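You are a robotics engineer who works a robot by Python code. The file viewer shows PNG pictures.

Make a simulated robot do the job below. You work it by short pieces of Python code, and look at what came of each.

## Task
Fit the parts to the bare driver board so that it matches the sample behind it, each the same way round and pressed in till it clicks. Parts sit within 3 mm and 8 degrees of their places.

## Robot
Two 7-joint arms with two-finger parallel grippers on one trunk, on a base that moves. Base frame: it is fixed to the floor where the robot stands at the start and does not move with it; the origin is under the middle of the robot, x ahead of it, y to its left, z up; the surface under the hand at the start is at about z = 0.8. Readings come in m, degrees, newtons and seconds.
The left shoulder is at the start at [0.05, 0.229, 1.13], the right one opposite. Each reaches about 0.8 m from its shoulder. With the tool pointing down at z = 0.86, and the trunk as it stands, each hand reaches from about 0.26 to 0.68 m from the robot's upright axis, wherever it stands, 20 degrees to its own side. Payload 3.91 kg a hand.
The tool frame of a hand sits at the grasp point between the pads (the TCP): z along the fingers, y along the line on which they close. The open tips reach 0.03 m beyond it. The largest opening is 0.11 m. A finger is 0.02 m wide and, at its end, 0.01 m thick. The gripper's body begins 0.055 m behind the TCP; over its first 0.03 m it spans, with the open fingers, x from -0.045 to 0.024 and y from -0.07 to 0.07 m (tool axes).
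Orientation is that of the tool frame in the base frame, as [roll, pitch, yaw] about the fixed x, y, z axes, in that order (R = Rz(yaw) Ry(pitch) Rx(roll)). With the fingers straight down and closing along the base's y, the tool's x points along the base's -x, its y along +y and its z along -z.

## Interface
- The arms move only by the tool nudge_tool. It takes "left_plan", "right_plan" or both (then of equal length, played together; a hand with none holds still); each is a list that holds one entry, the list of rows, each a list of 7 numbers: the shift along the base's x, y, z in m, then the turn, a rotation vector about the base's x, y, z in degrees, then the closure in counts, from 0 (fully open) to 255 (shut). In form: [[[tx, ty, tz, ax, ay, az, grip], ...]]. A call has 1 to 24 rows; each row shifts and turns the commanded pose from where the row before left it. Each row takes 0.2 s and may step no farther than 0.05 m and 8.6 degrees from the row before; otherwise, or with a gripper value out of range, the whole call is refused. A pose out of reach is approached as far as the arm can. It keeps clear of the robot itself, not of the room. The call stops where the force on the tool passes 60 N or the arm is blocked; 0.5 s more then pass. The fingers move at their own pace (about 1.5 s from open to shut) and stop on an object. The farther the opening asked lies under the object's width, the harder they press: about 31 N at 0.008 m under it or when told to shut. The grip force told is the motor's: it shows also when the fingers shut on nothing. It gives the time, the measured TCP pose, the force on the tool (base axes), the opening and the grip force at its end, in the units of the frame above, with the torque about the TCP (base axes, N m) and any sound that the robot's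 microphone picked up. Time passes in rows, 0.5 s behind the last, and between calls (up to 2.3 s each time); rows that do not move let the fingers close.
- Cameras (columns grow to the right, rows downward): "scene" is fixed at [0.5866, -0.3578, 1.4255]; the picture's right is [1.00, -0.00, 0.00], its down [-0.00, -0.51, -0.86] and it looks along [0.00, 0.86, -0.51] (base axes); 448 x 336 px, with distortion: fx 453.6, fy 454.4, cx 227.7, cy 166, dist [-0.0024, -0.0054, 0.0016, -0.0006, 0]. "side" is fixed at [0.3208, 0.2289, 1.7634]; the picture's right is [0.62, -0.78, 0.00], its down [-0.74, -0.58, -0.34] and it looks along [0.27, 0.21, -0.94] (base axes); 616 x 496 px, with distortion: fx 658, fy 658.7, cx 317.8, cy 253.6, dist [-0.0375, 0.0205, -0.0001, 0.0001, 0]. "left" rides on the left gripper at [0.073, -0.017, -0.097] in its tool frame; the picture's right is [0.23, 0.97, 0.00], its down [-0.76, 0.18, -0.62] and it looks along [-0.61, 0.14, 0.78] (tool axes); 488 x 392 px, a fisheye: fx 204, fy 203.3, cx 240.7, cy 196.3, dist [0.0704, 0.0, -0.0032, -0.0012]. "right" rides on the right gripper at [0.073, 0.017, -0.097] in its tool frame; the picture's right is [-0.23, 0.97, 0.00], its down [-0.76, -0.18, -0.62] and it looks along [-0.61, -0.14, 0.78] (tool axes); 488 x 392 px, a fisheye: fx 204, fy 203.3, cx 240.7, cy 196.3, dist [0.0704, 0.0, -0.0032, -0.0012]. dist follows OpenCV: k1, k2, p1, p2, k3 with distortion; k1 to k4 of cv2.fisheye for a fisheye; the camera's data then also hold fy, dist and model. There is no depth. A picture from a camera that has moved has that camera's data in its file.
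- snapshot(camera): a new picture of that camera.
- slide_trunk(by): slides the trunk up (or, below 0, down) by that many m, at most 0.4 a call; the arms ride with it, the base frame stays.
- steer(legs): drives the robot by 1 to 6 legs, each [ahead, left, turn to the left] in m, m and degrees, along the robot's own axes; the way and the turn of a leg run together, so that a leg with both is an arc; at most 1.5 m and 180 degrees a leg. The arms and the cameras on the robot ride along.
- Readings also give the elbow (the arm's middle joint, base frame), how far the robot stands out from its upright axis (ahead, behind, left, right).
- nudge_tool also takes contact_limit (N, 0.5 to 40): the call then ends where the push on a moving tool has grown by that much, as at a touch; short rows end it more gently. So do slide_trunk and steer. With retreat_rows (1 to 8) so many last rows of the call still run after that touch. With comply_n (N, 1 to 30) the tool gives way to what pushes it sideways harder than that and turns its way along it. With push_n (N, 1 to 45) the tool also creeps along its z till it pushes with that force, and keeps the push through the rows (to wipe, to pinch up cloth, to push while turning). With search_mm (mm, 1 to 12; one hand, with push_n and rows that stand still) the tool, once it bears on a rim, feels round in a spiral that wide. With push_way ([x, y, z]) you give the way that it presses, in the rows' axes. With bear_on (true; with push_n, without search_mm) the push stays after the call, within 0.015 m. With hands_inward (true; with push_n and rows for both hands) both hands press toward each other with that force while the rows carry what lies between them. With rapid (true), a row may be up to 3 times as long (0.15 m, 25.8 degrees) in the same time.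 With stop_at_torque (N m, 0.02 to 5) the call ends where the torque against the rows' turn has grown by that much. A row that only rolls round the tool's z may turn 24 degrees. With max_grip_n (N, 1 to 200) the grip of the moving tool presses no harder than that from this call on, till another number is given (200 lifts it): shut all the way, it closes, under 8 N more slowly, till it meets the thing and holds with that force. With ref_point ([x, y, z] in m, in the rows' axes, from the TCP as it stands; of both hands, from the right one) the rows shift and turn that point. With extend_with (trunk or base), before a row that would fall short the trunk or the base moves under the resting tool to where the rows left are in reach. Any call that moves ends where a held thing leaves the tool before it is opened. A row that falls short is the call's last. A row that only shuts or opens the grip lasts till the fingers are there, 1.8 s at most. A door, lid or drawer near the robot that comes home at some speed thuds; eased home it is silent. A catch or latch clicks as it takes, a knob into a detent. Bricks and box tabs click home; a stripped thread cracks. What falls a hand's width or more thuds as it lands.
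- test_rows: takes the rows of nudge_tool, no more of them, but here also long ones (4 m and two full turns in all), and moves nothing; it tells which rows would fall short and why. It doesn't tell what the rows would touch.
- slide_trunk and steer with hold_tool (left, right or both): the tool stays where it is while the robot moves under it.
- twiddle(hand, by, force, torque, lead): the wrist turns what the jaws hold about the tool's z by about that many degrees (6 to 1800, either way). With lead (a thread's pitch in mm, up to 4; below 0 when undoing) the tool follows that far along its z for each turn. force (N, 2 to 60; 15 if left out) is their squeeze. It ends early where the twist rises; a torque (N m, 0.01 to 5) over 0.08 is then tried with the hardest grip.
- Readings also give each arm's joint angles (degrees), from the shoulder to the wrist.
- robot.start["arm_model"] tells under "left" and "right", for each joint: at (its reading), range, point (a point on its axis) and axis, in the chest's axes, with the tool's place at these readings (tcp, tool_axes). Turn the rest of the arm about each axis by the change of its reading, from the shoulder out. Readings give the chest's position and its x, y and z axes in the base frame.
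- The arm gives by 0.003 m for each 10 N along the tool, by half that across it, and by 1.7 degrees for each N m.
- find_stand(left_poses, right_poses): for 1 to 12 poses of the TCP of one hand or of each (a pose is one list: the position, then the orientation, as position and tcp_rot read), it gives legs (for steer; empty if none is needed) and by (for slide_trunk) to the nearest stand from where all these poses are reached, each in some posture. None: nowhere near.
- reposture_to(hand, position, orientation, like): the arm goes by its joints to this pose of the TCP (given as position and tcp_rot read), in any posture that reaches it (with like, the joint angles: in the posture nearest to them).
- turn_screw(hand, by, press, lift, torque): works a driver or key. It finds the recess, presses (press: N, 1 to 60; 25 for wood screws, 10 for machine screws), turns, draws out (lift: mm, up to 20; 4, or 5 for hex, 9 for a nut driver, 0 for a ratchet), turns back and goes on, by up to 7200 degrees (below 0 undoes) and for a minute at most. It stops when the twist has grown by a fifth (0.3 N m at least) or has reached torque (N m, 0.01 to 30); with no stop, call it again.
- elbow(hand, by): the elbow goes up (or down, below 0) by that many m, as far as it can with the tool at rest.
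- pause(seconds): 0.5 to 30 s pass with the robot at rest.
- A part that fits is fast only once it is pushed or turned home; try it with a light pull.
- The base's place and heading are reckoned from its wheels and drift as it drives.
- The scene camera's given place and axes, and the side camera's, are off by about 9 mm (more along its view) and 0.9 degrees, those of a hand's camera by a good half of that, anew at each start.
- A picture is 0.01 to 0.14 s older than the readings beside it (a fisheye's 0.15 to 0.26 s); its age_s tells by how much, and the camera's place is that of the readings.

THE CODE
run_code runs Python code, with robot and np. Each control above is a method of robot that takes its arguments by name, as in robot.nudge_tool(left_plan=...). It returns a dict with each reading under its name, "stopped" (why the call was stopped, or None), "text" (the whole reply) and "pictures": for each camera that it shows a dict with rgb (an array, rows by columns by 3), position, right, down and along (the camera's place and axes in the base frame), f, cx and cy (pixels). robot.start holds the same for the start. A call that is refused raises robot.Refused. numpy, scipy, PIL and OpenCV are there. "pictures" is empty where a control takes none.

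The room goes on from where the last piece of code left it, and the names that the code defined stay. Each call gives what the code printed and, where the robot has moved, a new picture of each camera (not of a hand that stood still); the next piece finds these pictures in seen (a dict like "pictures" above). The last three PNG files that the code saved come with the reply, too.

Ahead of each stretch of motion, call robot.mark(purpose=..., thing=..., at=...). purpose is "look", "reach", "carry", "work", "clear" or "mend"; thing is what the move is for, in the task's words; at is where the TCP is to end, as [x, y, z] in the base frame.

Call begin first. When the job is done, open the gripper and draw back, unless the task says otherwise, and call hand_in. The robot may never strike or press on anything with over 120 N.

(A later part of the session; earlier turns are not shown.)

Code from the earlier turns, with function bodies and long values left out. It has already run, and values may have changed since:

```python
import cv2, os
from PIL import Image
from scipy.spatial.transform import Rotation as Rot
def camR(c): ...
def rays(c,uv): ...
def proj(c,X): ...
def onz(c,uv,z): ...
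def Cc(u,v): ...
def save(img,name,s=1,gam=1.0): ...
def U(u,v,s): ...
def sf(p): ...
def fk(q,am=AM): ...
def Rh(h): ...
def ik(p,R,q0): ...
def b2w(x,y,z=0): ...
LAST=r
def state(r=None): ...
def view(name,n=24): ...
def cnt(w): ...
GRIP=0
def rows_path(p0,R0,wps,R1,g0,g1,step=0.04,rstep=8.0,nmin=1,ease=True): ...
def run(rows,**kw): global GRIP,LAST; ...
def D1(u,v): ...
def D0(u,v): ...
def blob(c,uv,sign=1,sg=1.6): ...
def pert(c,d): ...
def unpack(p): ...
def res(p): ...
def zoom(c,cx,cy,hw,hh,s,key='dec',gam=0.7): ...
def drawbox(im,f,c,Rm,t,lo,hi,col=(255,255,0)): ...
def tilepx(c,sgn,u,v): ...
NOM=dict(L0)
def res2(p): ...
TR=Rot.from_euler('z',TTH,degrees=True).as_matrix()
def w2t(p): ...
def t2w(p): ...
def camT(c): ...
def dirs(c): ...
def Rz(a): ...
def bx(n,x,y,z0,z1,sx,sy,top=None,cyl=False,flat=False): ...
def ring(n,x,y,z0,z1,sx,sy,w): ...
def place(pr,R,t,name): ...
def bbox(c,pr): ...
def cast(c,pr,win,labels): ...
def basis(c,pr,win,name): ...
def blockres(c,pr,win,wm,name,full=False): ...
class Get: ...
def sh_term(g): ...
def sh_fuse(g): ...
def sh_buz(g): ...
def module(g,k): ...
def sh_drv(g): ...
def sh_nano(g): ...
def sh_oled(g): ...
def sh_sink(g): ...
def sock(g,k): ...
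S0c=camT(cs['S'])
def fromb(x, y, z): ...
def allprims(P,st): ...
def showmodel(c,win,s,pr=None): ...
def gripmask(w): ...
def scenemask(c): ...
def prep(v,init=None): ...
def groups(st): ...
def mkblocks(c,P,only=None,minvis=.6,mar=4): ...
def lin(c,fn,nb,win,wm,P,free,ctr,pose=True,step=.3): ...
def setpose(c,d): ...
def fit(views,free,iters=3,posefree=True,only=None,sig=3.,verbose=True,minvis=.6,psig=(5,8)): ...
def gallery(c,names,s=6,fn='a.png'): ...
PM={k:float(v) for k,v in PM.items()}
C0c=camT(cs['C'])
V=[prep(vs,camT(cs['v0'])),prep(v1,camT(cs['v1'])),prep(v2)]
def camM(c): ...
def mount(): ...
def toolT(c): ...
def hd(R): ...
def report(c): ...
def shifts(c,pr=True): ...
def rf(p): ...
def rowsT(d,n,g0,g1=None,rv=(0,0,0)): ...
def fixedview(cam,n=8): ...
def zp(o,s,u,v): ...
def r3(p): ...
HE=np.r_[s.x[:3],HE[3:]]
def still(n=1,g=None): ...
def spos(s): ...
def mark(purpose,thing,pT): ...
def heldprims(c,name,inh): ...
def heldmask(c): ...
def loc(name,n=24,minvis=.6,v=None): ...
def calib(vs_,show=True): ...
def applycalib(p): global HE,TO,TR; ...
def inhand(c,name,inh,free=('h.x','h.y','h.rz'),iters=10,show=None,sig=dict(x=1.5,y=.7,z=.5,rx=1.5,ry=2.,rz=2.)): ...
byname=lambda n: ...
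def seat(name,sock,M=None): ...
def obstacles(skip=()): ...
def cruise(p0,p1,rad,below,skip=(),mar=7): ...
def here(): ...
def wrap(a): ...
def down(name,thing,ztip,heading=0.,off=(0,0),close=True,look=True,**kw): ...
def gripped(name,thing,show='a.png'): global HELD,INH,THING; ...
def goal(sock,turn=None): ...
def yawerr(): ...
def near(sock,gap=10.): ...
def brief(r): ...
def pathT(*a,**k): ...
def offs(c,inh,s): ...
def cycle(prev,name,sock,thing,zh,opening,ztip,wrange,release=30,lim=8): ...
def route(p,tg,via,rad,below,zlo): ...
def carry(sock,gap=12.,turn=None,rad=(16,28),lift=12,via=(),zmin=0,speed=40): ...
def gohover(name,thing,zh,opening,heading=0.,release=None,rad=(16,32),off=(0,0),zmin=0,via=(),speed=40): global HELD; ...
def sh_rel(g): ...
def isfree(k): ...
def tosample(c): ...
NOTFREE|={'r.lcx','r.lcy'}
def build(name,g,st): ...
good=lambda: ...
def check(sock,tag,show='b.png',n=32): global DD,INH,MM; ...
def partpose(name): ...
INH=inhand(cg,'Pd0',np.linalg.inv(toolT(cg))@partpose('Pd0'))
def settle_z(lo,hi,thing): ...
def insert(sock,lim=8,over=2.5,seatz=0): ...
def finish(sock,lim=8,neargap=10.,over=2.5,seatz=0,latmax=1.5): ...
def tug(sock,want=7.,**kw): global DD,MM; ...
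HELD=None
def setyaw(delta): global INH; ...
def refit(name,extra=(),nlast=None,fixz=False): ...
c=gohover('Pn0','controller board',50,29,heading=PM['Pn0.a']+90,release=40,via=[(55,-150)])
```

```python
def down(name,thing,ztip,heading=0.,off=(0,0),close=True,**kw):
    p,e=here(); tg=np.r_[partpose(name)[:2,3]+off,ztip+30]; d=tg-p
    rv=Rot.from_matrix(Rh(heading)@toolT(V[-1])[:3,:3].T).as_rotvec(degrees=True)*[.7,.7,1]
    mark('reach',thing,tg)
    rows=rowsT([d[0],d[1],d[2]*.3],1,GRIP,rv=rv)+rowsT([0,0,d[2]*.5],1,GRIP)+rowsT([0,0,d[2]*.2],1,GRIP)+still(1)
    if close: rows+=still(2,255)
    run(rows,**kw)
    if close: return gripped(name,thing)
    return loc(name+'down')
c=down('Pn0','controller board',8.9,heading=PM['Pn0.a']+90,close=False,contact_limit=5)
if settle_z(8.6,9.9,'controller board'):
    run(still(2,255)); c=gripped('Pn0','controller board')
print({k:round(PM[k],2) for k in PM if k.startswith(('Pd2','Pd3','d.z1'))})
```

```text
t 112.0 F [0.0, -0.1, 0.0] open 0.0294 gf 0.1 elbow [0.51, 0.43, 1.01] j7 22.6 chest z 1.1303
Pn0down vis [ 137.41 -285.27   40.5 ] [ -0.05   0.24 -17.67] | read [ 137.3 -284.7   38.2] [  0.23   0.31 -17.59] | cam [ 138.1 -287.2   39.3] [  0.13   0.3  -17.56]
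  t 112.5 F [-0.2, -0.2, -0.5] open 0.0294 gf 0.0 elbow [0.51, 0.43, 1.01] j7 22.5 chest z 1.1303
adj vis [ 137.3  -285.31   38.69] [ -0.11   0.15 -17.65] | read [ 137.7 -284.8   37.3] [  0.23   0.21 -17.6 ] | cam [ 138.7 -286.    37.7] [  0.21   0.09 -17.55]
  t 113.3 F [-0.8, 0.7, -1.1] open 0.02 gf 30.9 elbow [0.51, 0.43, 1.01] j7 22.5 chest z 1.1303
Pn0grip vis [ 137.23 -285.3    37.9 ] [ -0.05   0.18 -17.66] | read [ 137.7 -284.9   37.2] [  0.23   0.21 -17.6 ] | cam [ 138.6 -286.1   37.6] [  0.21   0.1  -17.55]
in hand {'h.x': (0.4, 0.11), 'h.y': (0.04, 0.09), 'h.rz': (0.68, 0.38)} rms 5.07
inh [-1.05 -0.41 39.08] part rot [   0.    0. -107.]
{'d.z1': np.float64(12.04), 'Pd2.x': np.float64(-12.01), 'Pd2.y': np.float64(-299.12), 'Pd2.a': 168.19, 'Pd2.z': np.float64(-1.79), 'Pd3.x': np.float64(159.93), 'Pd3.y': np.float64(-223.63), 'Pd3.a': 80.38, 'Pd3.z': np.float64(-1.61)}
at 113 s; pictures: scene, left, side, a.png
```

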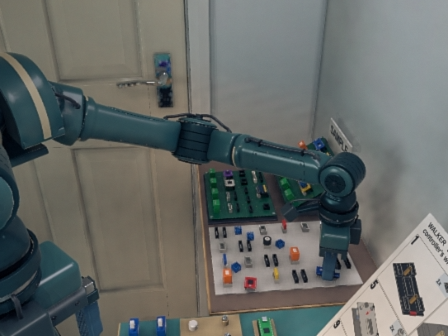

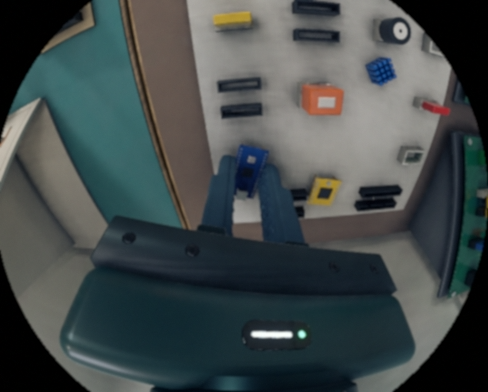

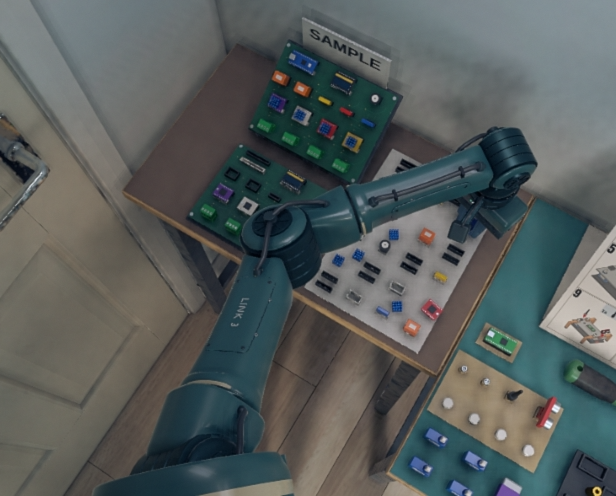

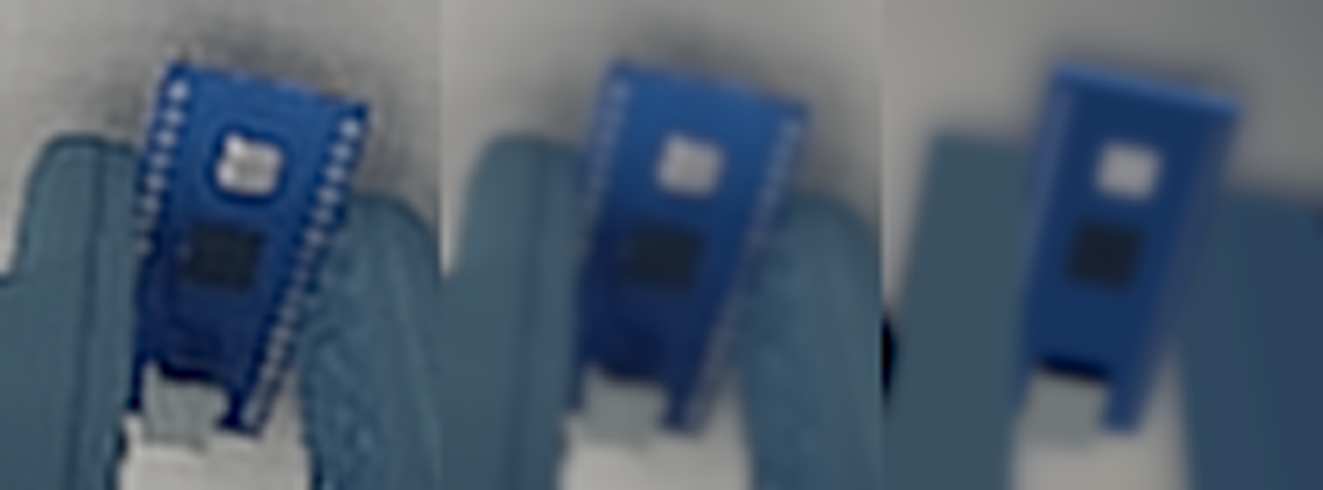

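```python
setyaw(-.35)
c=carry('Sn0',gap=12,turn=107,via=[(58,-160)])
I=inhand(c,'Pn0',INH,free=('h.x','h.y','h.rz','h.rx')); _=shifts(c)
```

```text
cruise 72.8 20 turn 107.4
  t 117.4 F [0.1, -0.7, -0.9] open 0.02 gf 30.5 elbow [0.42, 0.56, 1.23] j7 85.4 chest z 1.1303
Pn0over vis [57.13 56.5  60.73] [-0.27  0.93 90.22] | read [56.6 56.4 60.2] [ 0.04  0.25 89.9 ] | cam [57.7 54.9 61.6] [ 0.03  0.18 89.98]
in hand {'h.x': (-0.11, 0.08), 'h.y': (-0.01, 0.08)} rms 4.52
part-socket [ 1.06 -0.66 10.71] rot [-0.75 -0.22  0.5 ] inh [-1.05 -0.41 39.08]
in hand {'h.x': (-0.16, 0.08), 'h.y': (-0.09, 0.09), 'h.rz': (-1.06, 0.37), 'h.rx': (1.87, 0.67)} rms 4.5
Pn0over Sd0(322,192):0.15,-0.02 Sd1(345,149):0.01,0.08 Sd2(367,94):-0.05,-0.07 Sf0(315,104):-0.14,0.25 Sf1(333,54):0.08,-0.11 So0(273,72):0.00,0.10 Sr1(297,151):-0.09,-0.10
at 117 s; pictures: scene, left, side, b.png
```

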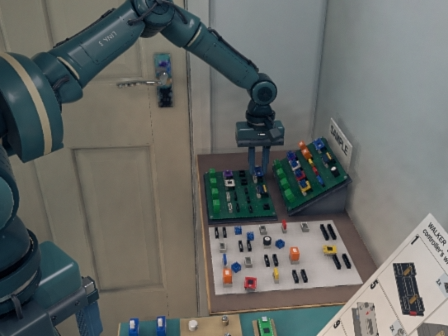

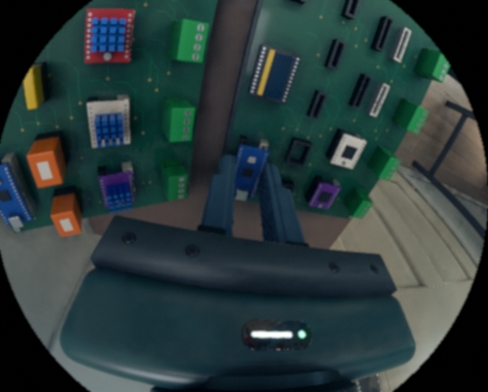

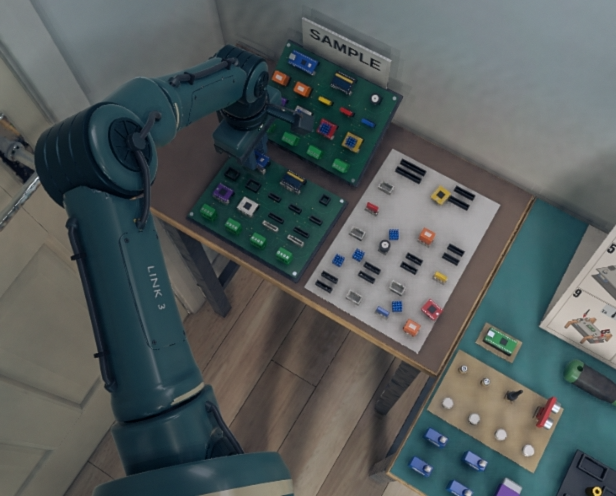

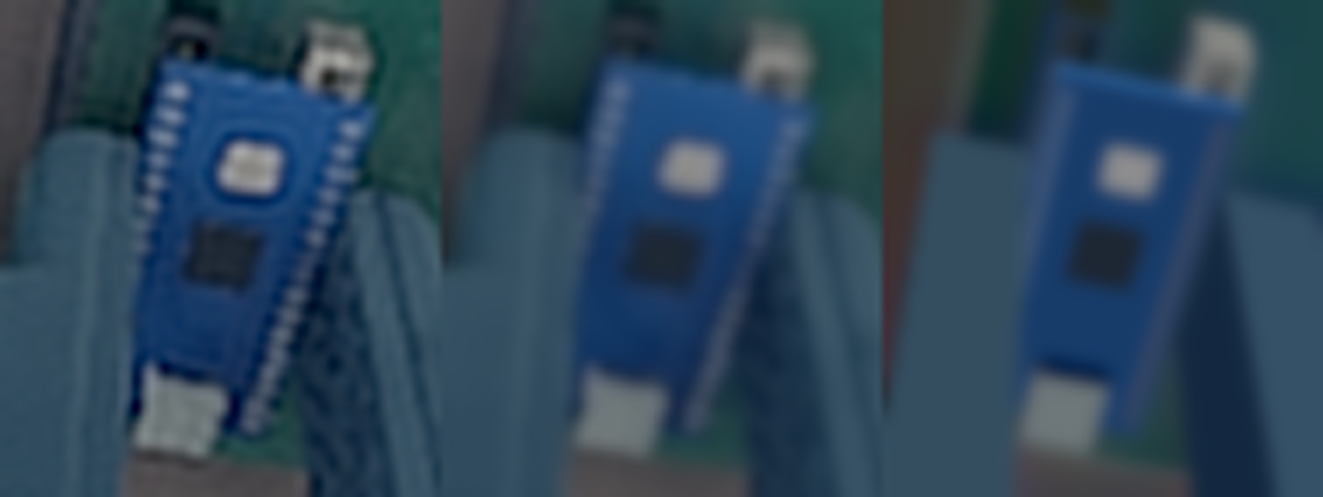

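```python
def loc(name,n=24,minvis=.6,v=None):
    v=v or view(name,n); c=prep(v)
    Rc=Rot.from_matrix([camR(c),camR(pert(NOM,HE))@v['tR'].T@TR]).mean().as_matrix(); c['right'],c['down'],c['along']=Rc
    c['mask']=c['gm']*scenemask(c)*heldmask(c)
    fit([c],[],20,verbose=False,minvis=minvis,psig=(6,.9),tol=.05); V.append(c); report(c); return c
c=V.pop(); c=loc(c['name'],v=c['raw'],minvis=.45); _=shifts(c); setyaw(-.3); DD,MM=offs(c,INH,'Sn0')
save(c['dec'][0:245,0:220],'a.png',4.5,.7)
```

```text
Pn0over vis [57.57 55.64 60.91] [ 0.02  0.34 89.94] | read [56.6 56.4 60.2] [ 0.04  0.25 89.9 ] | cam [57.7 54.9 61.6] [ 0.03  0.18 89.98]
Pn0over Sd0(322,192):0.12,0.28 Sd1(345,148):0.05,0.08 Sd2(367,94):-0.04,-0.06 Sf0(315,104):-0.04,-0.03 Sf1(333,54):0.16,-0.23 So0(272,73):0.04,0.01 Sr1(297,151):-0.07,-0.29
part-socket [ 1.32 -1.14 10.89] rot [-0.16  0.07 -0.09] inh [-1.05 -0.41 39.08]
at 117 s; pictures: a.png
```

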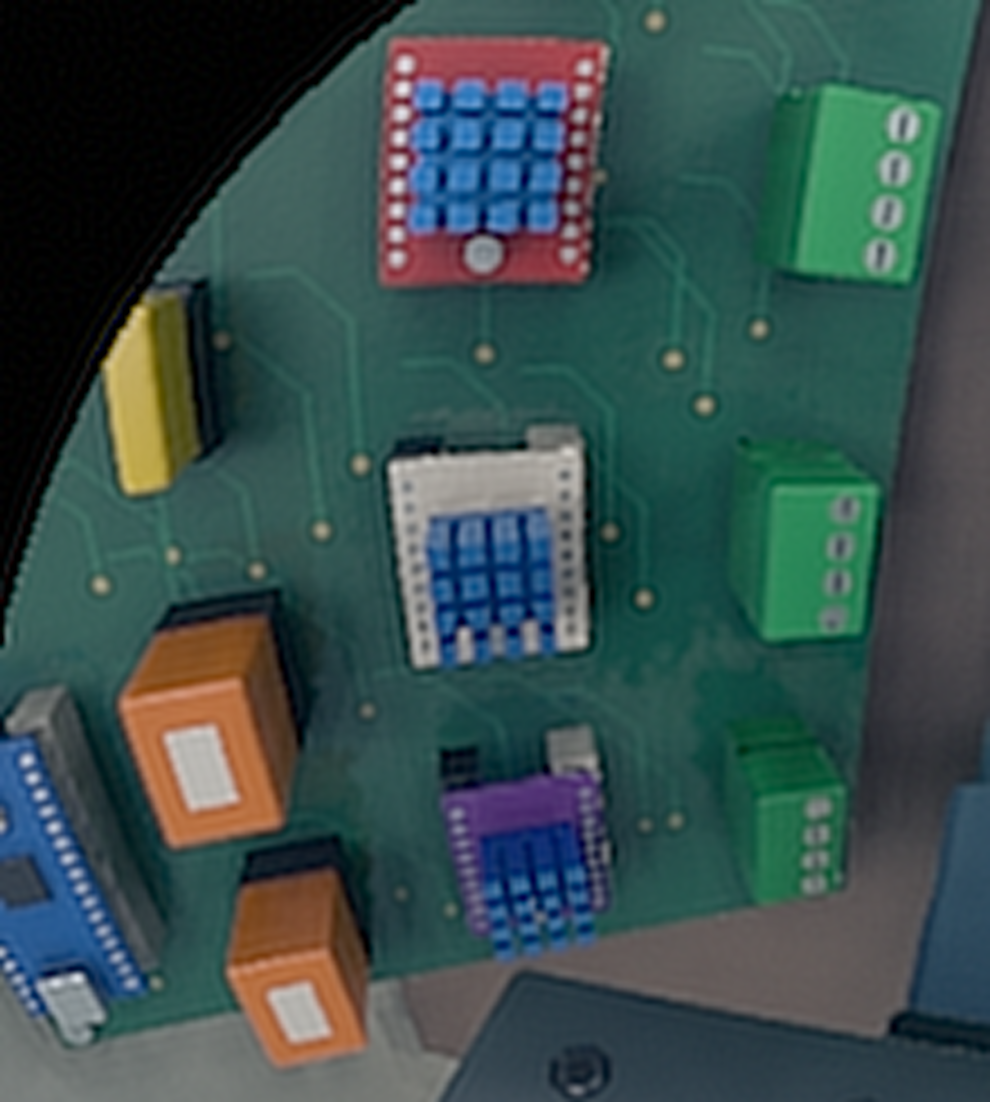

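```python
DD=np.array([1.2,-.95,10.85]); near('Sn0',8.5)
c=V[-1]; a,f=zoom(c,252,158,30,24,16,gam=.6)
for s_ in(-1,1): drawbox(a,f,c,np.eye(3),spos('Sn0')+[s_*PM['n.r'],0,0],(-PM['s.mw']/2,-PM['n.ky']/2,0),(PM['s.mw']/2,PM['n.ky']/2,8.5),(255,0,0))
Image.fromarray(a).save('a.png')
```

```text
t 118.1 F [-0.5, -0.4, -1.1] open 0.02 gf 30.9 elbow [0.42, 0.56, 1.23] j7 85.1 chest z 1.1303
Pn0near vis [56.32 56.86 59.28] [ 0.03  0.36 89.89] | read [56.2 57.6 59.2] [ 0.04  0.25 89.9 ] | cam [57.3 56.6 60.9] [ 0.05  0.21 89.9 ]
in hand {'h.x': (-0.24, 0.07), 'h.y': (-0.05, 0.08)} rms 4.48
part-socket [0.06 0.07 9.27] rot [-0.18  0.08 -0.14] inh [-1.05 -0.41 39.08]
at 118 s; pictures: scene, side, b.png, a.png
```

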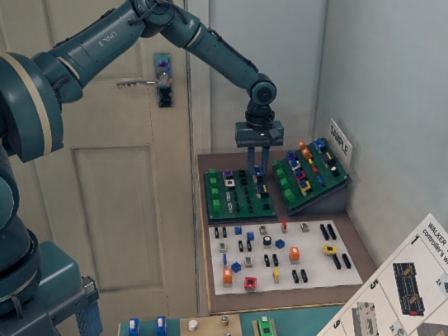

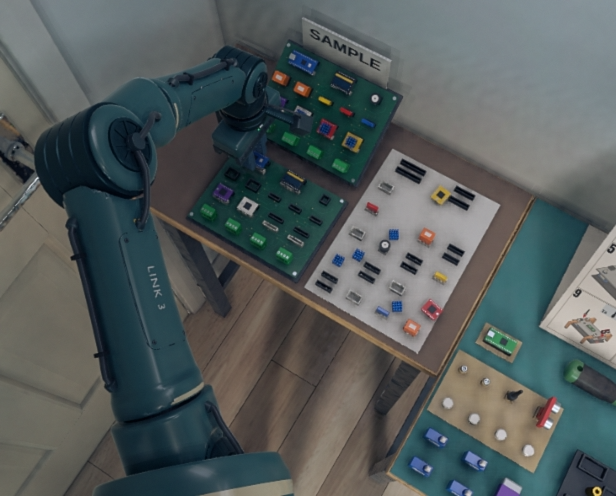

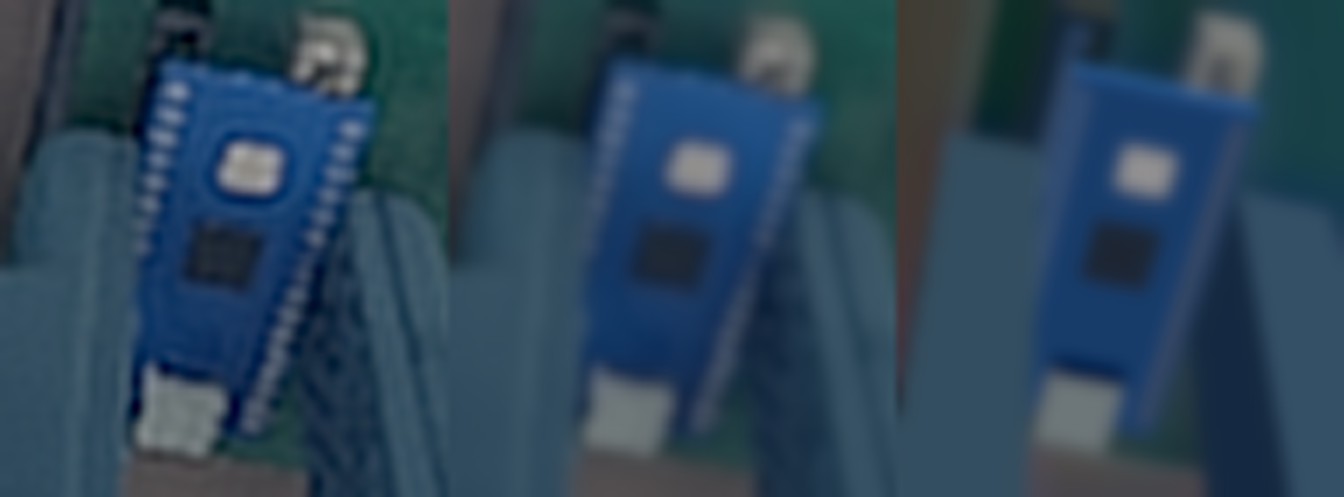

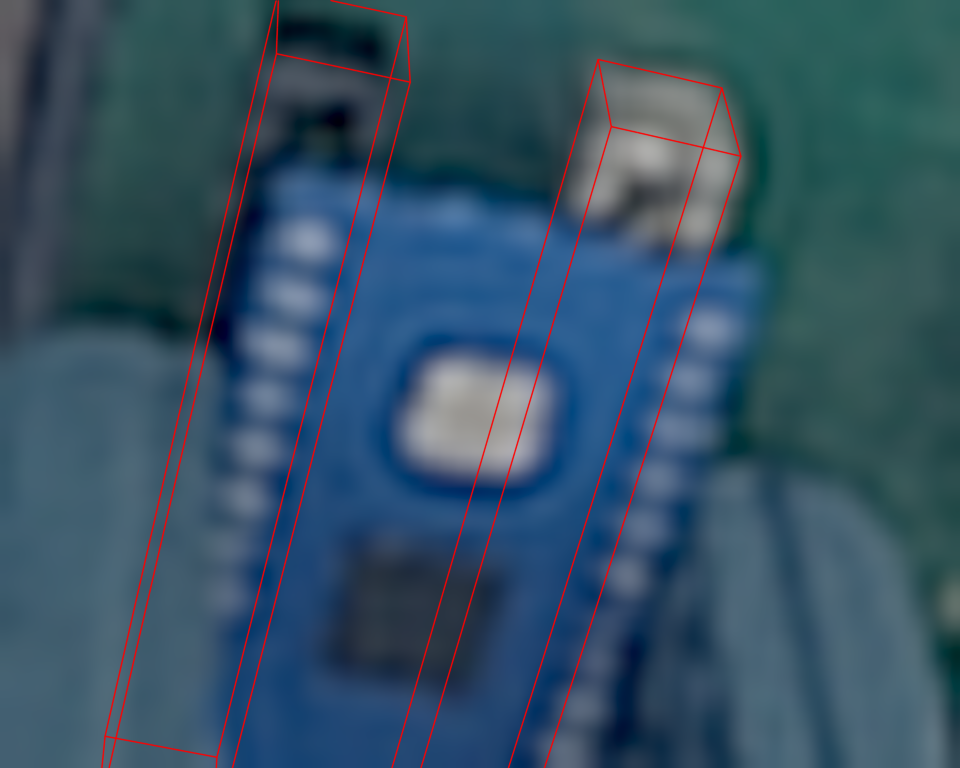

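```python
q=onz(c,[zp((222,134),16,308,240),zp((222,134),16,712,328),zp((222,134),16,245,495),zp((222,134),16,630,573)],MM[2,3]+12.05+.5)-spos('Sn0'); print(q)
dy=float(np.mean(q[:2,1])+19.05); dx=float(np.mean(q[:,0])); print(dx,dy)
DD[:2]=(DD[:2]+np.clip([dx,dy],-.8,.8))/2
print(finish('Sn0',lim=20,neargap=9,over=7,seatz=.4))
```

```text
[[  8.8036 -19.1102  21.8168]
 [ -9.1146 -19.0495  21.8168]
 [  8.7857  -6.3308  21.8168]
 [ -9.0176  -6.3236  21.8168]]
-0.1357038657239471 -0.02985792000598053
  t 120.2 F [-2.2, -1.2, 17.0] open 0.0199 gf 30.9 elbow [0.42, 0.56, 1.23] j7 85.1 chest z 1.1299
   | heard: snap
Pn0in vis [56.65 56.75 51.2 ] [-0.16  0.18 89.87] | read [55.5 58.1 50.7] [-0.16  0.05 89.8 ] | cam [56.7 56.8 50.3] [-0.13  0.05 89.88]
in hand {'h.x': (-0.28, 0.07), 'h.y': (0.15, 0.09)} rms 4.4
part-socket [0.51 0.07 1.19] rot [-0.   -0.1  -0.16] inh [-1.05 -0.41 39.08]
  t 121.3 F [0.4, 0.3, -4.4] open 0.0199 gf 30.8 elbow [0.42, 0.56, 1.23] j7 85.3 chest z 1.1299
Pn0pull vis [56.7  56.87 51.27] [ 0.05  0.3  89.94] | read [55.6 58.2 50.8] [ 0.03  0.25 90.  ] | cam [55.9 57.7 51.6] [ 0.07  0.03 89.91]
part-socket [0.43 0.11 1.26] rot [-0.12  0.1  -0.09] inh [-1.05 -0.41 39.08]
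True
at 121 s; pictures: scene, left, side, b.png
```

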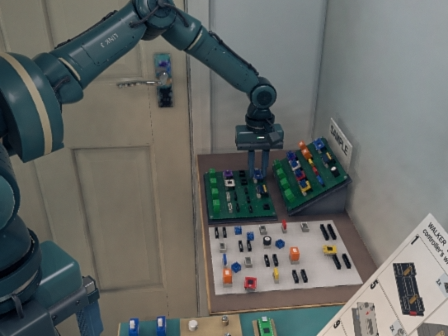

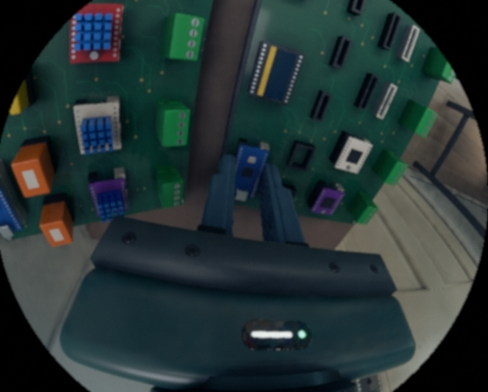

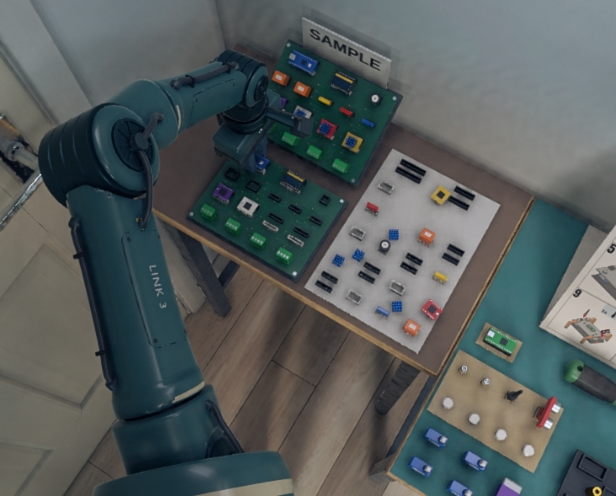

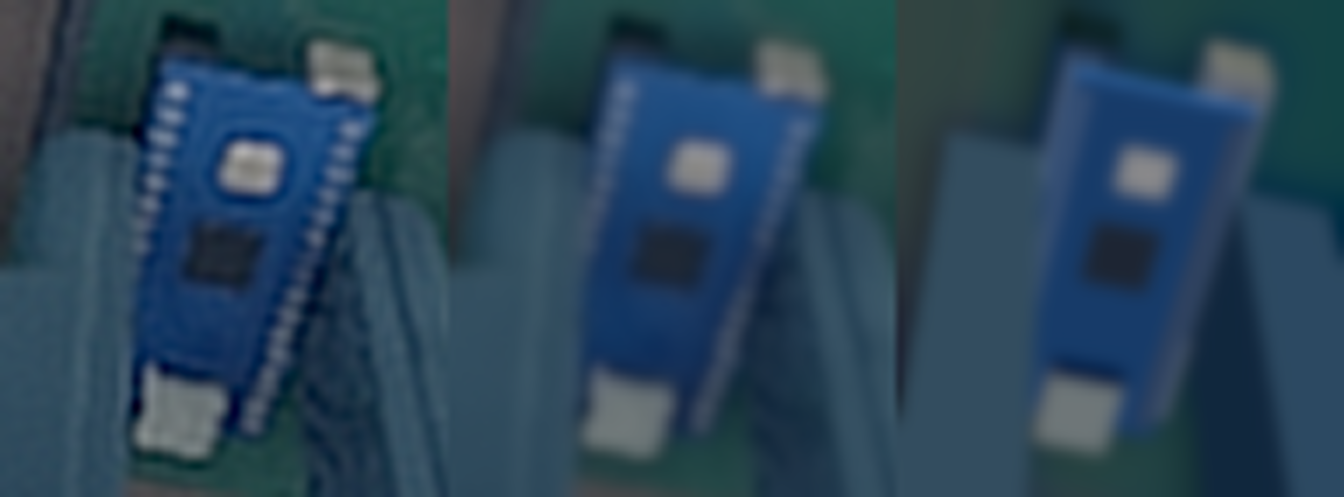

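```python
seat('Pn0','Sn0'); PM['Pn0.dz']=.8
def azl(c,uvs):
    d=rays(c,uvs); return c['position'][:2],(d[:,:2]/np.linalg.norm(d[:,:2],axis=1)[:,None])
p1,d1=azl(S0c,[U(432,5,2),U(450,100,2)]); p2,d2=azl(C0c,[(324.5,5),Cc(607,130)]); print(d1,d2)
t_=np.linalg.solve(np.c_[d1.mean(0),-d2.mean(0)],p2-p1); print('room corner',p1+t_[0]*d1.mean(0))
print('table far edge',onz(S0c,[U(476,88,2),U(1068,394,2)],-1))
cs1=fixedview('scene'); M=toolT(V[-1]); uv=proj(cs1,M[:3,3]+[0,0,80])[0]
a,f=zoom(cs1,uv[0],uv[1],45,50,9); drawbox(a,f,cs1,M[:3,:3],M[:3,3],(-45,-70,-85),(24,70,-55)); Image.fromarray(a).save('a.png')
refit('Pd3'); refit('Pd2')
```

```text
[[0.7116 0.7026]
 [0.7088 0.7054]] [[0.2984 0.9545]
 [0.3009 0.9537]]
room corner [249.622  257.4872]
table far edge [[ 242.1421  217.4954   -1.    ]
 [ 239.1547 -352.3384   -1.    ]]
{'Pd3.x': (159.88, 0.05), 'Pd3.y': (-223.73, 0.03), 'Pd3.z': (-1.45, 0.05), 'Pd3.a': (80.62, 0.22)}
{'Pd2.x': (-12.09, 0.02), 'Pd2.y': (-298.95, 0.02), 'Pd2.z': (-1.6, 0.05), 'Pd2.a': (168.23, 0.1)}
at 121 s; pictures: a.png
```

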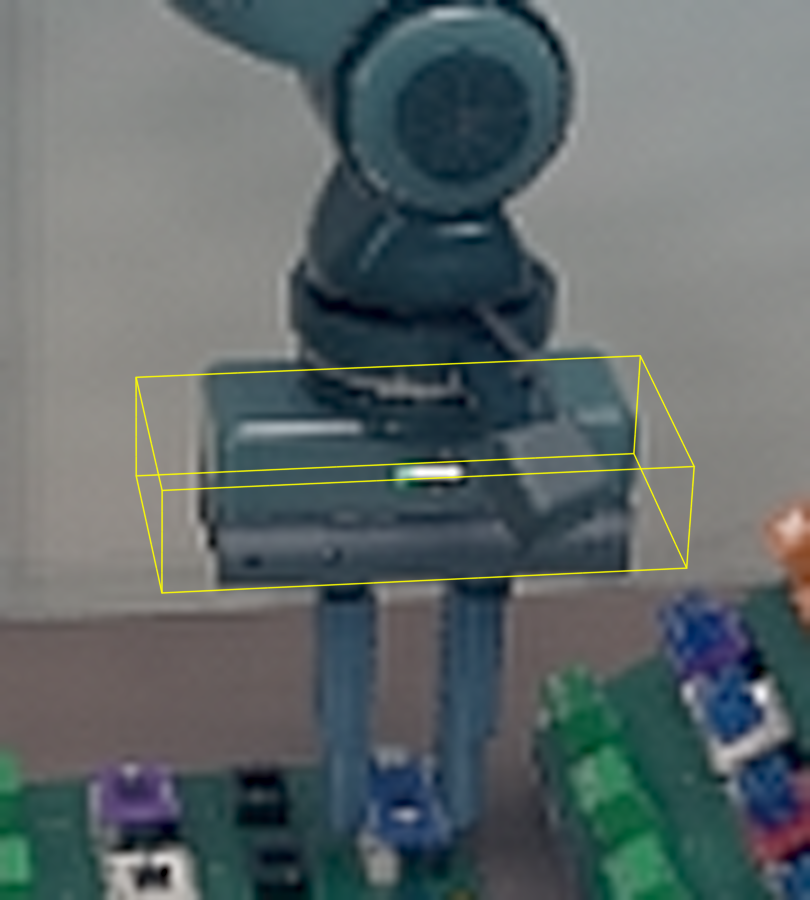

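```python
def release_w(): return LAST['left_opening']*1000+8
c=gohover('Pd3','yellow driver',49,35,heading=PM['Pd3.a'],release=27,via=[(55,-165)])
refit('Pd3'); _=shifts(c)
a,f=zoom(c,248,165,45,35,9); Image.fromarray(a).save('a.png')
```

```text
t 122.3 F [0.3, 0.0, 0.1] open 0.0271 gf 0.1 elbow [0.42, 0.56, 1.23] j7 85.2 chest z 1.13
cruise 65.2 16
  t 125.7 F [-0.5, -0.3, 0.5] open 0.0348 gf 0.0 elbow [0.54, 0.43, 1.18] j7 109.0 chest z 1.1306
Pd3hover vis [ 156.95 -223.99   50.48] [ 0.37  0.05 80.6 ] | read [ 157.7 -223.1   50. ] [ 0.28 -0.04 80.5 ] | cam [ 157.9 -224.1   52.2] [ 0.45 -0.04 80.7 ]
{'Pd3.x': (159.91, 0.04), 'Pd3.y': (-223.74, 0.03), 'Pd3.z': (-1.48, 0.05), 'Pd3.a': (80.59, 0.21)}
Pd3hover Hd0(378,157):0.01,-0.06 Hd1(350,95):0.20,0.12 Hd2(400,229):0.10,0.03 Hd3(392,200):-0.03,0.17 Hf0(398,108):-0.48,-0.16 Ho1(224,123):-0.13,-0.10 Hr1(337,154):0.09,-0.37 Ht0(419,201):-0.02,0.15 Ht1(412,162):-0.25,0.12 Ht2(342,230):-0.04,0.04 Hz0(361,201):0.07,0.02 Pd3(244,163):-0.19,-0.02 Pk0(379,234):0.17,-0.05 Pk1(373,221):0.32,0.14 Pk2(436,156):-0.14,-0.16 Pk3(339,199):0.15,-0.09
at 126 s; pictures: scene, left, side, a.png
```

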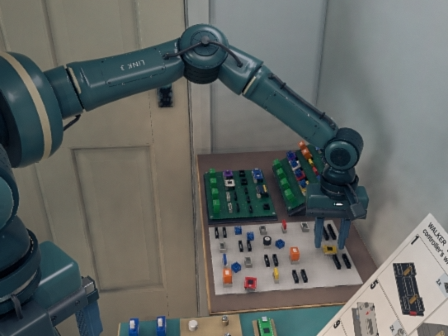

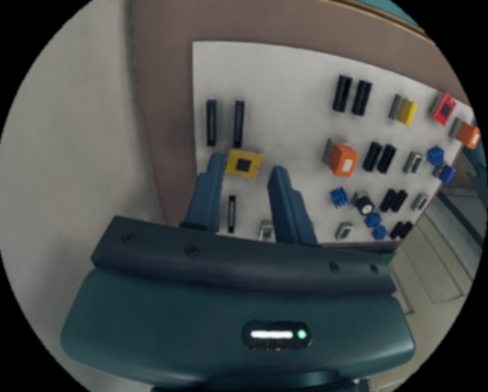

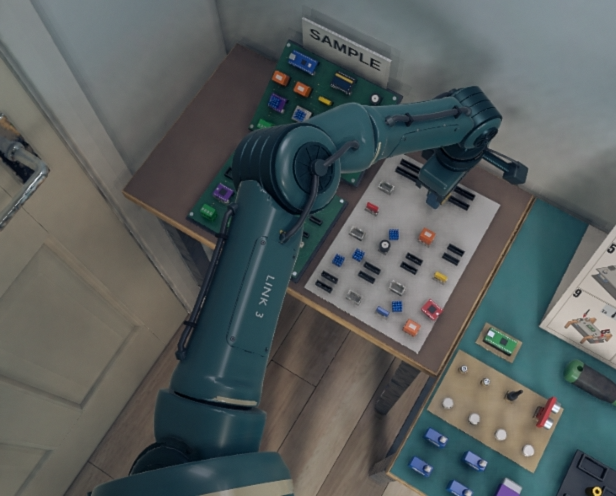

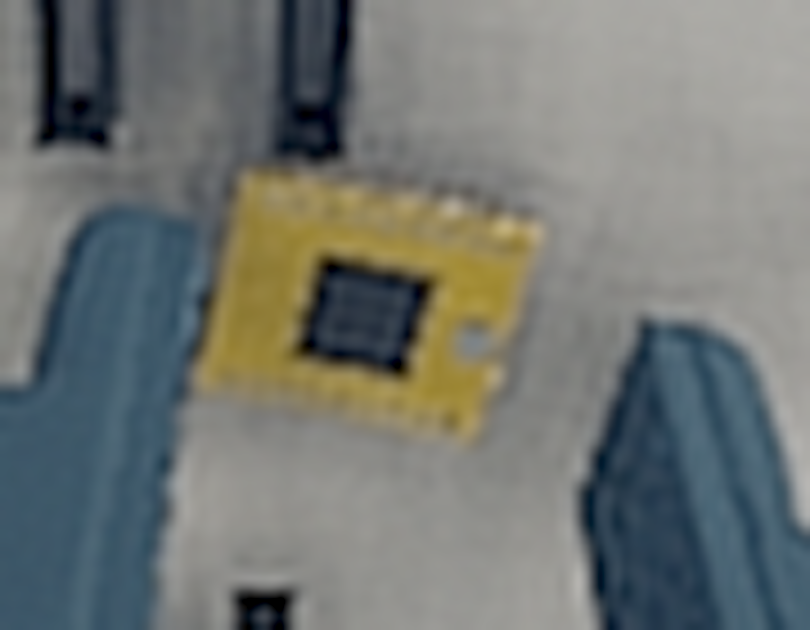

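```python
def down(name,thing,ztip,heading=0.,off=(0,0),close=True,**kw):
    p,e=here(); tg=np.r_[partpose(name)[:2,3]+off,ztip+30]; d=tg-p
    rv=Rot.from_matrix(Rh(heading)@toolT(V[-1])[:3,:3].T).as_rotvec(degrees=True)*[.7,.7,1]
    mark('reach',thing,tg)
    rows=rowsT([d[0],d[1],d[2]*.3],1,GRIP,rv=rv)+rowsT([0,0,d[2]*.5],1,GRIP)+rowsT([0,0,d[2]*.2],1,GRIP)+still(1 if close else 2)
    if close: rows+=still(2,255)
    run(rows,**kw)
    if close: return gripped(name,thing)
    return loc(name+'down')
def settle_z(lo,hi,thing):
    for i in range(2):
        z=here()[0][2]-30
        if lo<=z<=hi: return True
        mark('reach',thing,here()[0]); run(rowsT([0,0,(lo+hi)/2-z],1,GRIP)+still(2)); loc('adj')
    return lo<=here()[0][2]-30<=hi
c=down('Pd3','yellow driver',9.0,heading=PM['Pd3.a'],off=(.4,2.5),close=False,contact_limit=4)
if not LAST['stopped'] and settle_z(8.4,9.8,'yellow driver'):
    run(still(2,255)); c=gripped('Pd3','yellow driver')
```

```text
t 126.9 F [-0.3, -0.2, 1.1] open 0.0348 gf 0.1 elbow [0.54, 0.43, 1.18] j7 107.4 chest z 1.1306
Pd3down vis [ 161.38 -220.42   38.84] [-0.11  0.08 80.54] | read [ 163.1 -218.7   39.6] [-0.12  0.16 80.6 ] | cam [ 163.  -219.9   38.7] [-0.11  0.01 80.59]
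  t 127.7 F [-0.7, 0.6, -1.4] open 0.0247 gf 31.5 elbow [0.54, 0.43, 1.18] j7 107.4 chest z 1.1306
Pd3grip vis [ 161.78 -220.44   38.58] [-0.1   0.11 80.56] | read [ 163.1 -218.8   39.6] [-0.12  0.16 80.6 ] | cam [ 163.  -220.    38.7] [-0.11  0.   80.58]
in hand {'h.x': (1.79, 0.08), 'h.y': (-0.32, 0.11), 'h.rz': (0.31, 0.67)} rms 4.44
inh [ 3.51 -0.45 40.07] part rot [ 0.   0.  80.9]
at 128 s; pictures: scene, left, side, a.png
```

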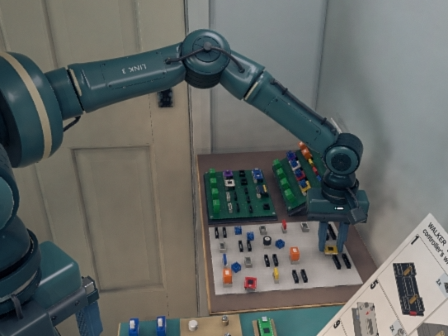

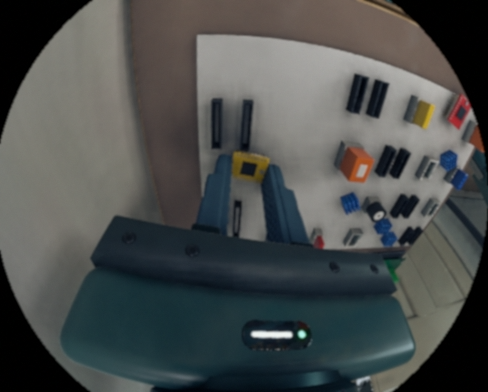

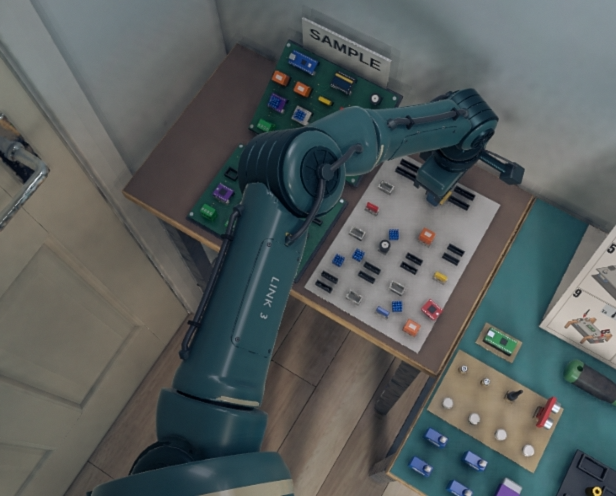

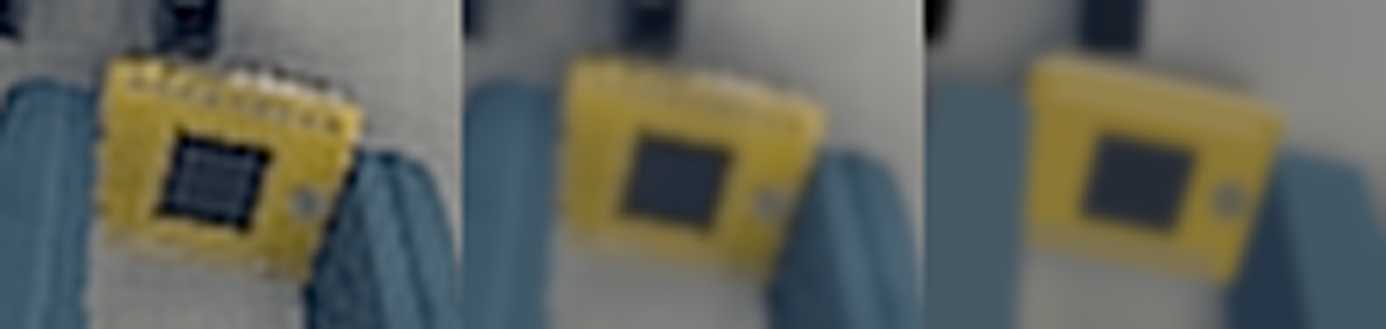

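```python
setyaw(-.3)
c=carry('Sd3',gap=11,turn=-81)
if c is not None: print(finish('Sd3',lim=18,neargap=9,over=5.5,seatz=.5,latmax=1.3))
```

```text
cruise 68.5 16 turn -80.6
  t 131.2 F [-0.3, 0.8, 0.2] open 0.0247 gf 31.2 elbow [0.32, 0.59, 1.0] j7 31.8 chest z 1.1303
Pd3over vis [-13.29 -68.18  62.24] [-0.08  0.19  0.02] | read [-14.2 -68.9  61.9] [-0.05  0.23  0.11] | cam [-12.4 -68.7  62.1] [-0.01  0.04  0.17]
in hand {'h.x': (0.41, 0.1), 'h.y': (-0.17, 0.11)} rms 4.09
SHIFTED in the fingers
part-socket [ 0.72  0.66 11.24] rot [0.03 0.08 0.05] inh [ 3.09 -0.62 40.07]
  t 133.2 F [-2.2, 2.0, 10.6] open 0.0247 gf 30.9 elbow [0.32, 0.59, 1.0] j7 31.8 chest z 1.1304
   | heard: snap
Pd3in vis [-13.76 -69.55  53.58] [0.09 0.08 0.1 ] | read [-14.5 -68.6  52.4] [0.15 0.13 0.1 ] | cam [-13.1 -68.6  52.6] [0.21 0.01 0.1 ]
in hand {'h.x': (0.54, 0.11), 'h.y': (-0.08, 0.11)} rms 3.99
SHIFTED in the fingers
part-socket [ 0.87 -0.69  2.58] rot [ 0.19 -0.03  0.14] inh [ 2.55 -0.7  40.07]
  t 134.3 F [0.3, -0.1, -6.2] open 0.0247 gf 31.4 elbow [0.32, 0.59, 1.0] j7 31.7 chest z 1.1306
Pd3pull vis [-13.66 -69.37  52.07] [-0.15  0.22  0.12] | read [-14.4 -68.5  52.3] [-0.05  0.23  0.11] | cam [-13.3 -70.7  53.4] [-0.12  0.14  0.21]
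part-socket [ 0.88 -0.67  1.08] rot [-0.05  0.1   0.16] inh [ 2.55 -0.7  40.07]
True
at 134 s; pictures: scene, left, side, b.png
```

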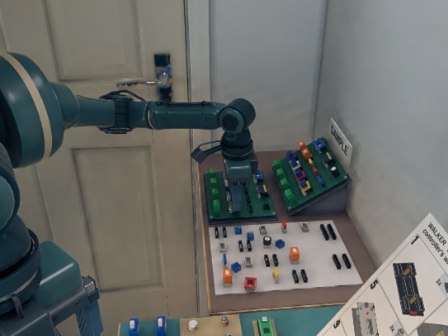

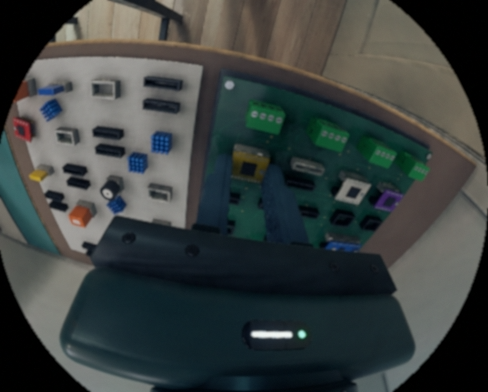

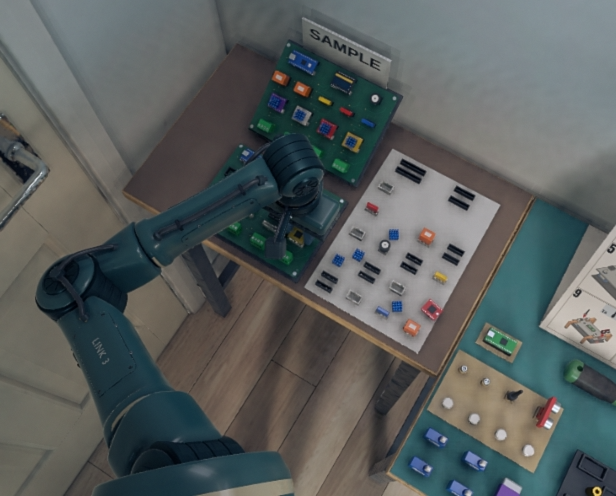

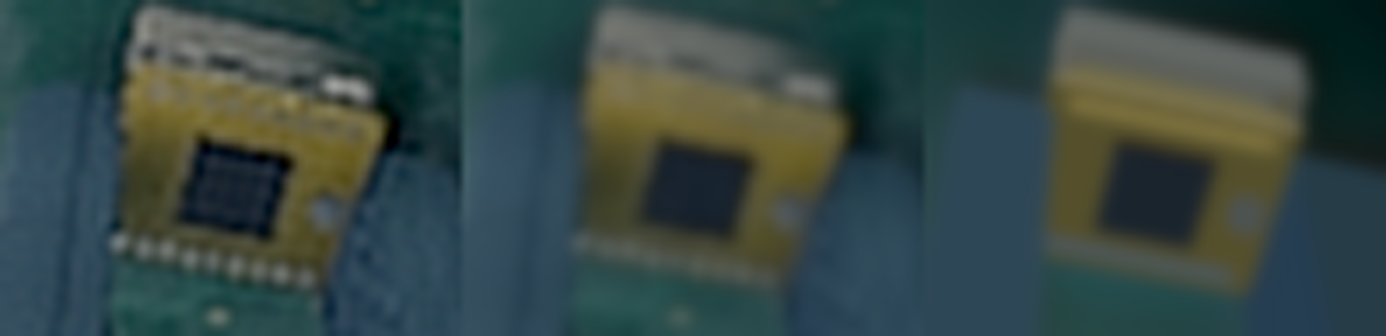

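```python
seat('Pd3','Sd3'); PM['Pd3.dz']=.6
print(LAST['left_joint angles'],[l for l in LAST['text'].split('\n') if 'allow' in l])
p,e=here(); tg=np.r_[partpose('Pd2')[:2,3],49]
rows=pathT(p,[np.r_[p[:2],72],np.r_[tg[:2],72],tg],GRIP,turn=78.2,rfrac=(.2,.95),speed=40)
print(robot.test_rows(left_plan=[rows])['text'])
def check(sock,tag,show='b.png',n=32):
    global INH,DD,MM
    c=loc(HELD+tag,n)
    # slip is judged by matching the part's own face against the picture taken at the grip
    g=byname(HELD+'grip'); pr=heldprims(c,HELD,INH); top=max(pr,key=lambda p:p['h'][0]*p['h'][1]) if HELD[1]!='k' else pr[0]
    zt=top['h'][2] if HELD[1]!='k' else PM['k.z1']-top['h'][2]
    Vv=top['c']+np.array([[x*(top['h'][0]-1.2),y*(top['h'][1]-1.2),z] for x in(-1,1) for y in(-1,1) for z in(zt,)])@top['R'].T
    m=np.zeros((392,488),np.uint8); cv2.fillConvexPoly(m,cv2.convexHull(np.round(proj(c,Vv)).astype(np.int32)),1)
    sh=None
    if HELD[1] in 'dno':
        try:
            a=g['avg'].mean(2).astype(np.float32); b=c['avg'].mean(2).astype(np.float32); hp=lambda x:np.log(x+10)-cv2.GaussianBlur(np.log(x+10),(0,0),3)
            cc,Wm=cv2.findTransformECC(hp(a),hp(b),np.eye(2,3,dtype=np.float32),cv2.MOTION_TRANSLATION,(3,40,1e-4),cv2.erode(m,np.ones((5,5),np.uint8)),1); sh=Wm[:,2]; print('slip px',sh.round(2),round(cc,2))
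        except Exception as ex_: print('no match')
    I=inhand(c,HELD,INH,free=('h.x','h.y'),show=show)
    if np.linalg.norm(I[:3,3]-INH[:3,3])>.4 and (sh is None or np.hypot(*sh)>.45): print('SHIFTED in the fingers'); INH=I
    DD,MM=offs(c,INH,sock); return c
```

```text
[-46.6, 51.1, 56.9, 107.5, 66.6, -100.3, 31.7] ["left joints allow a turn about the tool's z of: [200.0, -150.0]"]
every row is in reach
at 134 s; pictures: scene, side
```

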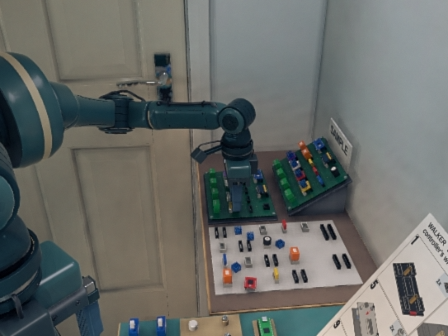

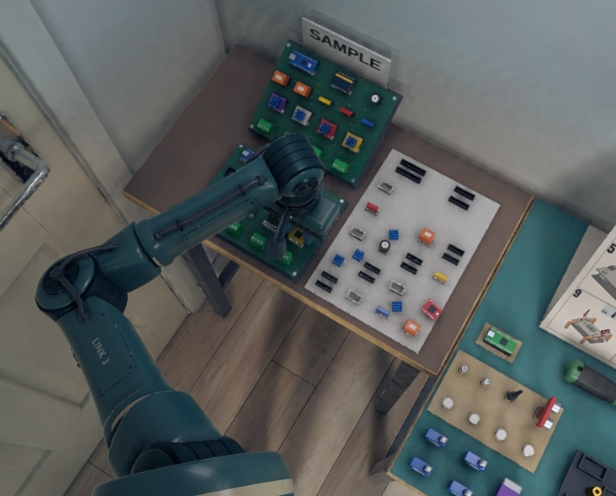

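```python
hr=PM['Pd2.a']-90
c=gohover('Pd2','red driver',49,30,heading=hr,release=32)
refit('Pd2'); print(LAST['left_joint angles'])
if not LAST['stopped'] and abs(here()[1][2]-hr)<2:
    c=down('Pd2','red driver',9.0,heading=PM['Pd2.a']-90,close=False,contact_limit=4)
    if not LAST['stopped'] and settle_z(8.4,9.8,'red driver'):
        run(still(2,255)); c=gripped('Pd2','red driver')
```

```text
t 135.3 F [-0.3, -0.9, 0.4] open 0.0317 gf 0.0 elbow [0.32, 0.59, 1.0] j7 31.7 chest z 1.1307
cruise 67.6 16
  t 138.7 F [0.2, 0.2, -0.3] open 0.0307 gf 0.0 elbow [0.51, 0.48, 1.19] j7 151.3 chest z 1.1305
Pd2hover vis [ -12.25 -298.5    50.31] [ 0.26 -0.03 78.19] | read [ -12.1 -299.2   48.8] [ 0.19 -0.04 78.2 ] | cam [ -11.4 -300.5   48.8] [ 0.2  -0.07 78.1 ]
{'Pd2.x': (-12.1, 0.02), 'Pd2.y': (-298.94, 0.02), 'Pd2.z': (-1.61, 0.04), 'Pd2.a': (168.24, 0.1)}
[-42.4, 109.4, 15.0, 108.1, 96.1, -58.3, 151.3]
  t 139.9 F [-0.7, -0.6, 0.3] open 0.0307 gf 0.0 elbow [0.51, 0.48, 1.2] j7 152.3 chest z 1.1305
Pd2down vis [ -12.71 -299.63   38.18] [-0.22 -0.07 78.12] | read [ -12.4 -298.7   38.2] [-0.31 -0.04 78.1 ] | cam [ -11.6 -300.3   38.9] [-0.26 -0.08 78.2 ]
  t 140.6 F [0.3, 0.5, 0.2] open 0.0307 gf 0.0 elbow [0.51, 0.48, 1.2] j7 152.3 chest z 1.1305
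adj vis [ -12.62 -299.64   38.27] [-0.22 -0.07 78.13] | read [ -12.4 -298.7   38.3] [-0.31 -0.04 78.1 ] | cam [ -11.7 -300.3   39. ] [-0.27 -0.06 78.2 ]
  t 141.3 F [0.5, 0.4, 0.1] open 0.0307 gf 0.1 elbow [0.51, 0.48, 1.2] j7 152.3 chest z 1.1305
adj vis [ -12.59 -299.57   39.41] [-0.25 -0.06 78.11] | read [ -12.1 -299.3   39.1] [-0.31 -0.04 78.1 ] | cam [ -13.4 -299.7   38.6] [-0.32 -0.08 78.09]
  t 142.1 F [0.0, -0.2, -0.1] open 0.0209 gf 31.2 elbow [0.51, 0.48, 1.2] j7 152.3 chest z 1.1305
Pd2grip vis [ -12.65 -299.76   39.22] [-0.25 -0.06 78.16] | read [ -12.2 -299.3   39.1] [-0.31 -0.04 78.1 ] | cam [ -13.4 -299.6   38.5] [-0.32 -0.08 78.09]
in hand {'h.x': (-0.01, 0.09), 'h.y': (-0.01, 0.1), 'h.rz': (0.14, 0.56)} rms 3.92
inh [-0.86 -0.19 40.82] part rot [  0.    0.  168.4]
at 142 s; pictures: scene, left, side, a.png
```

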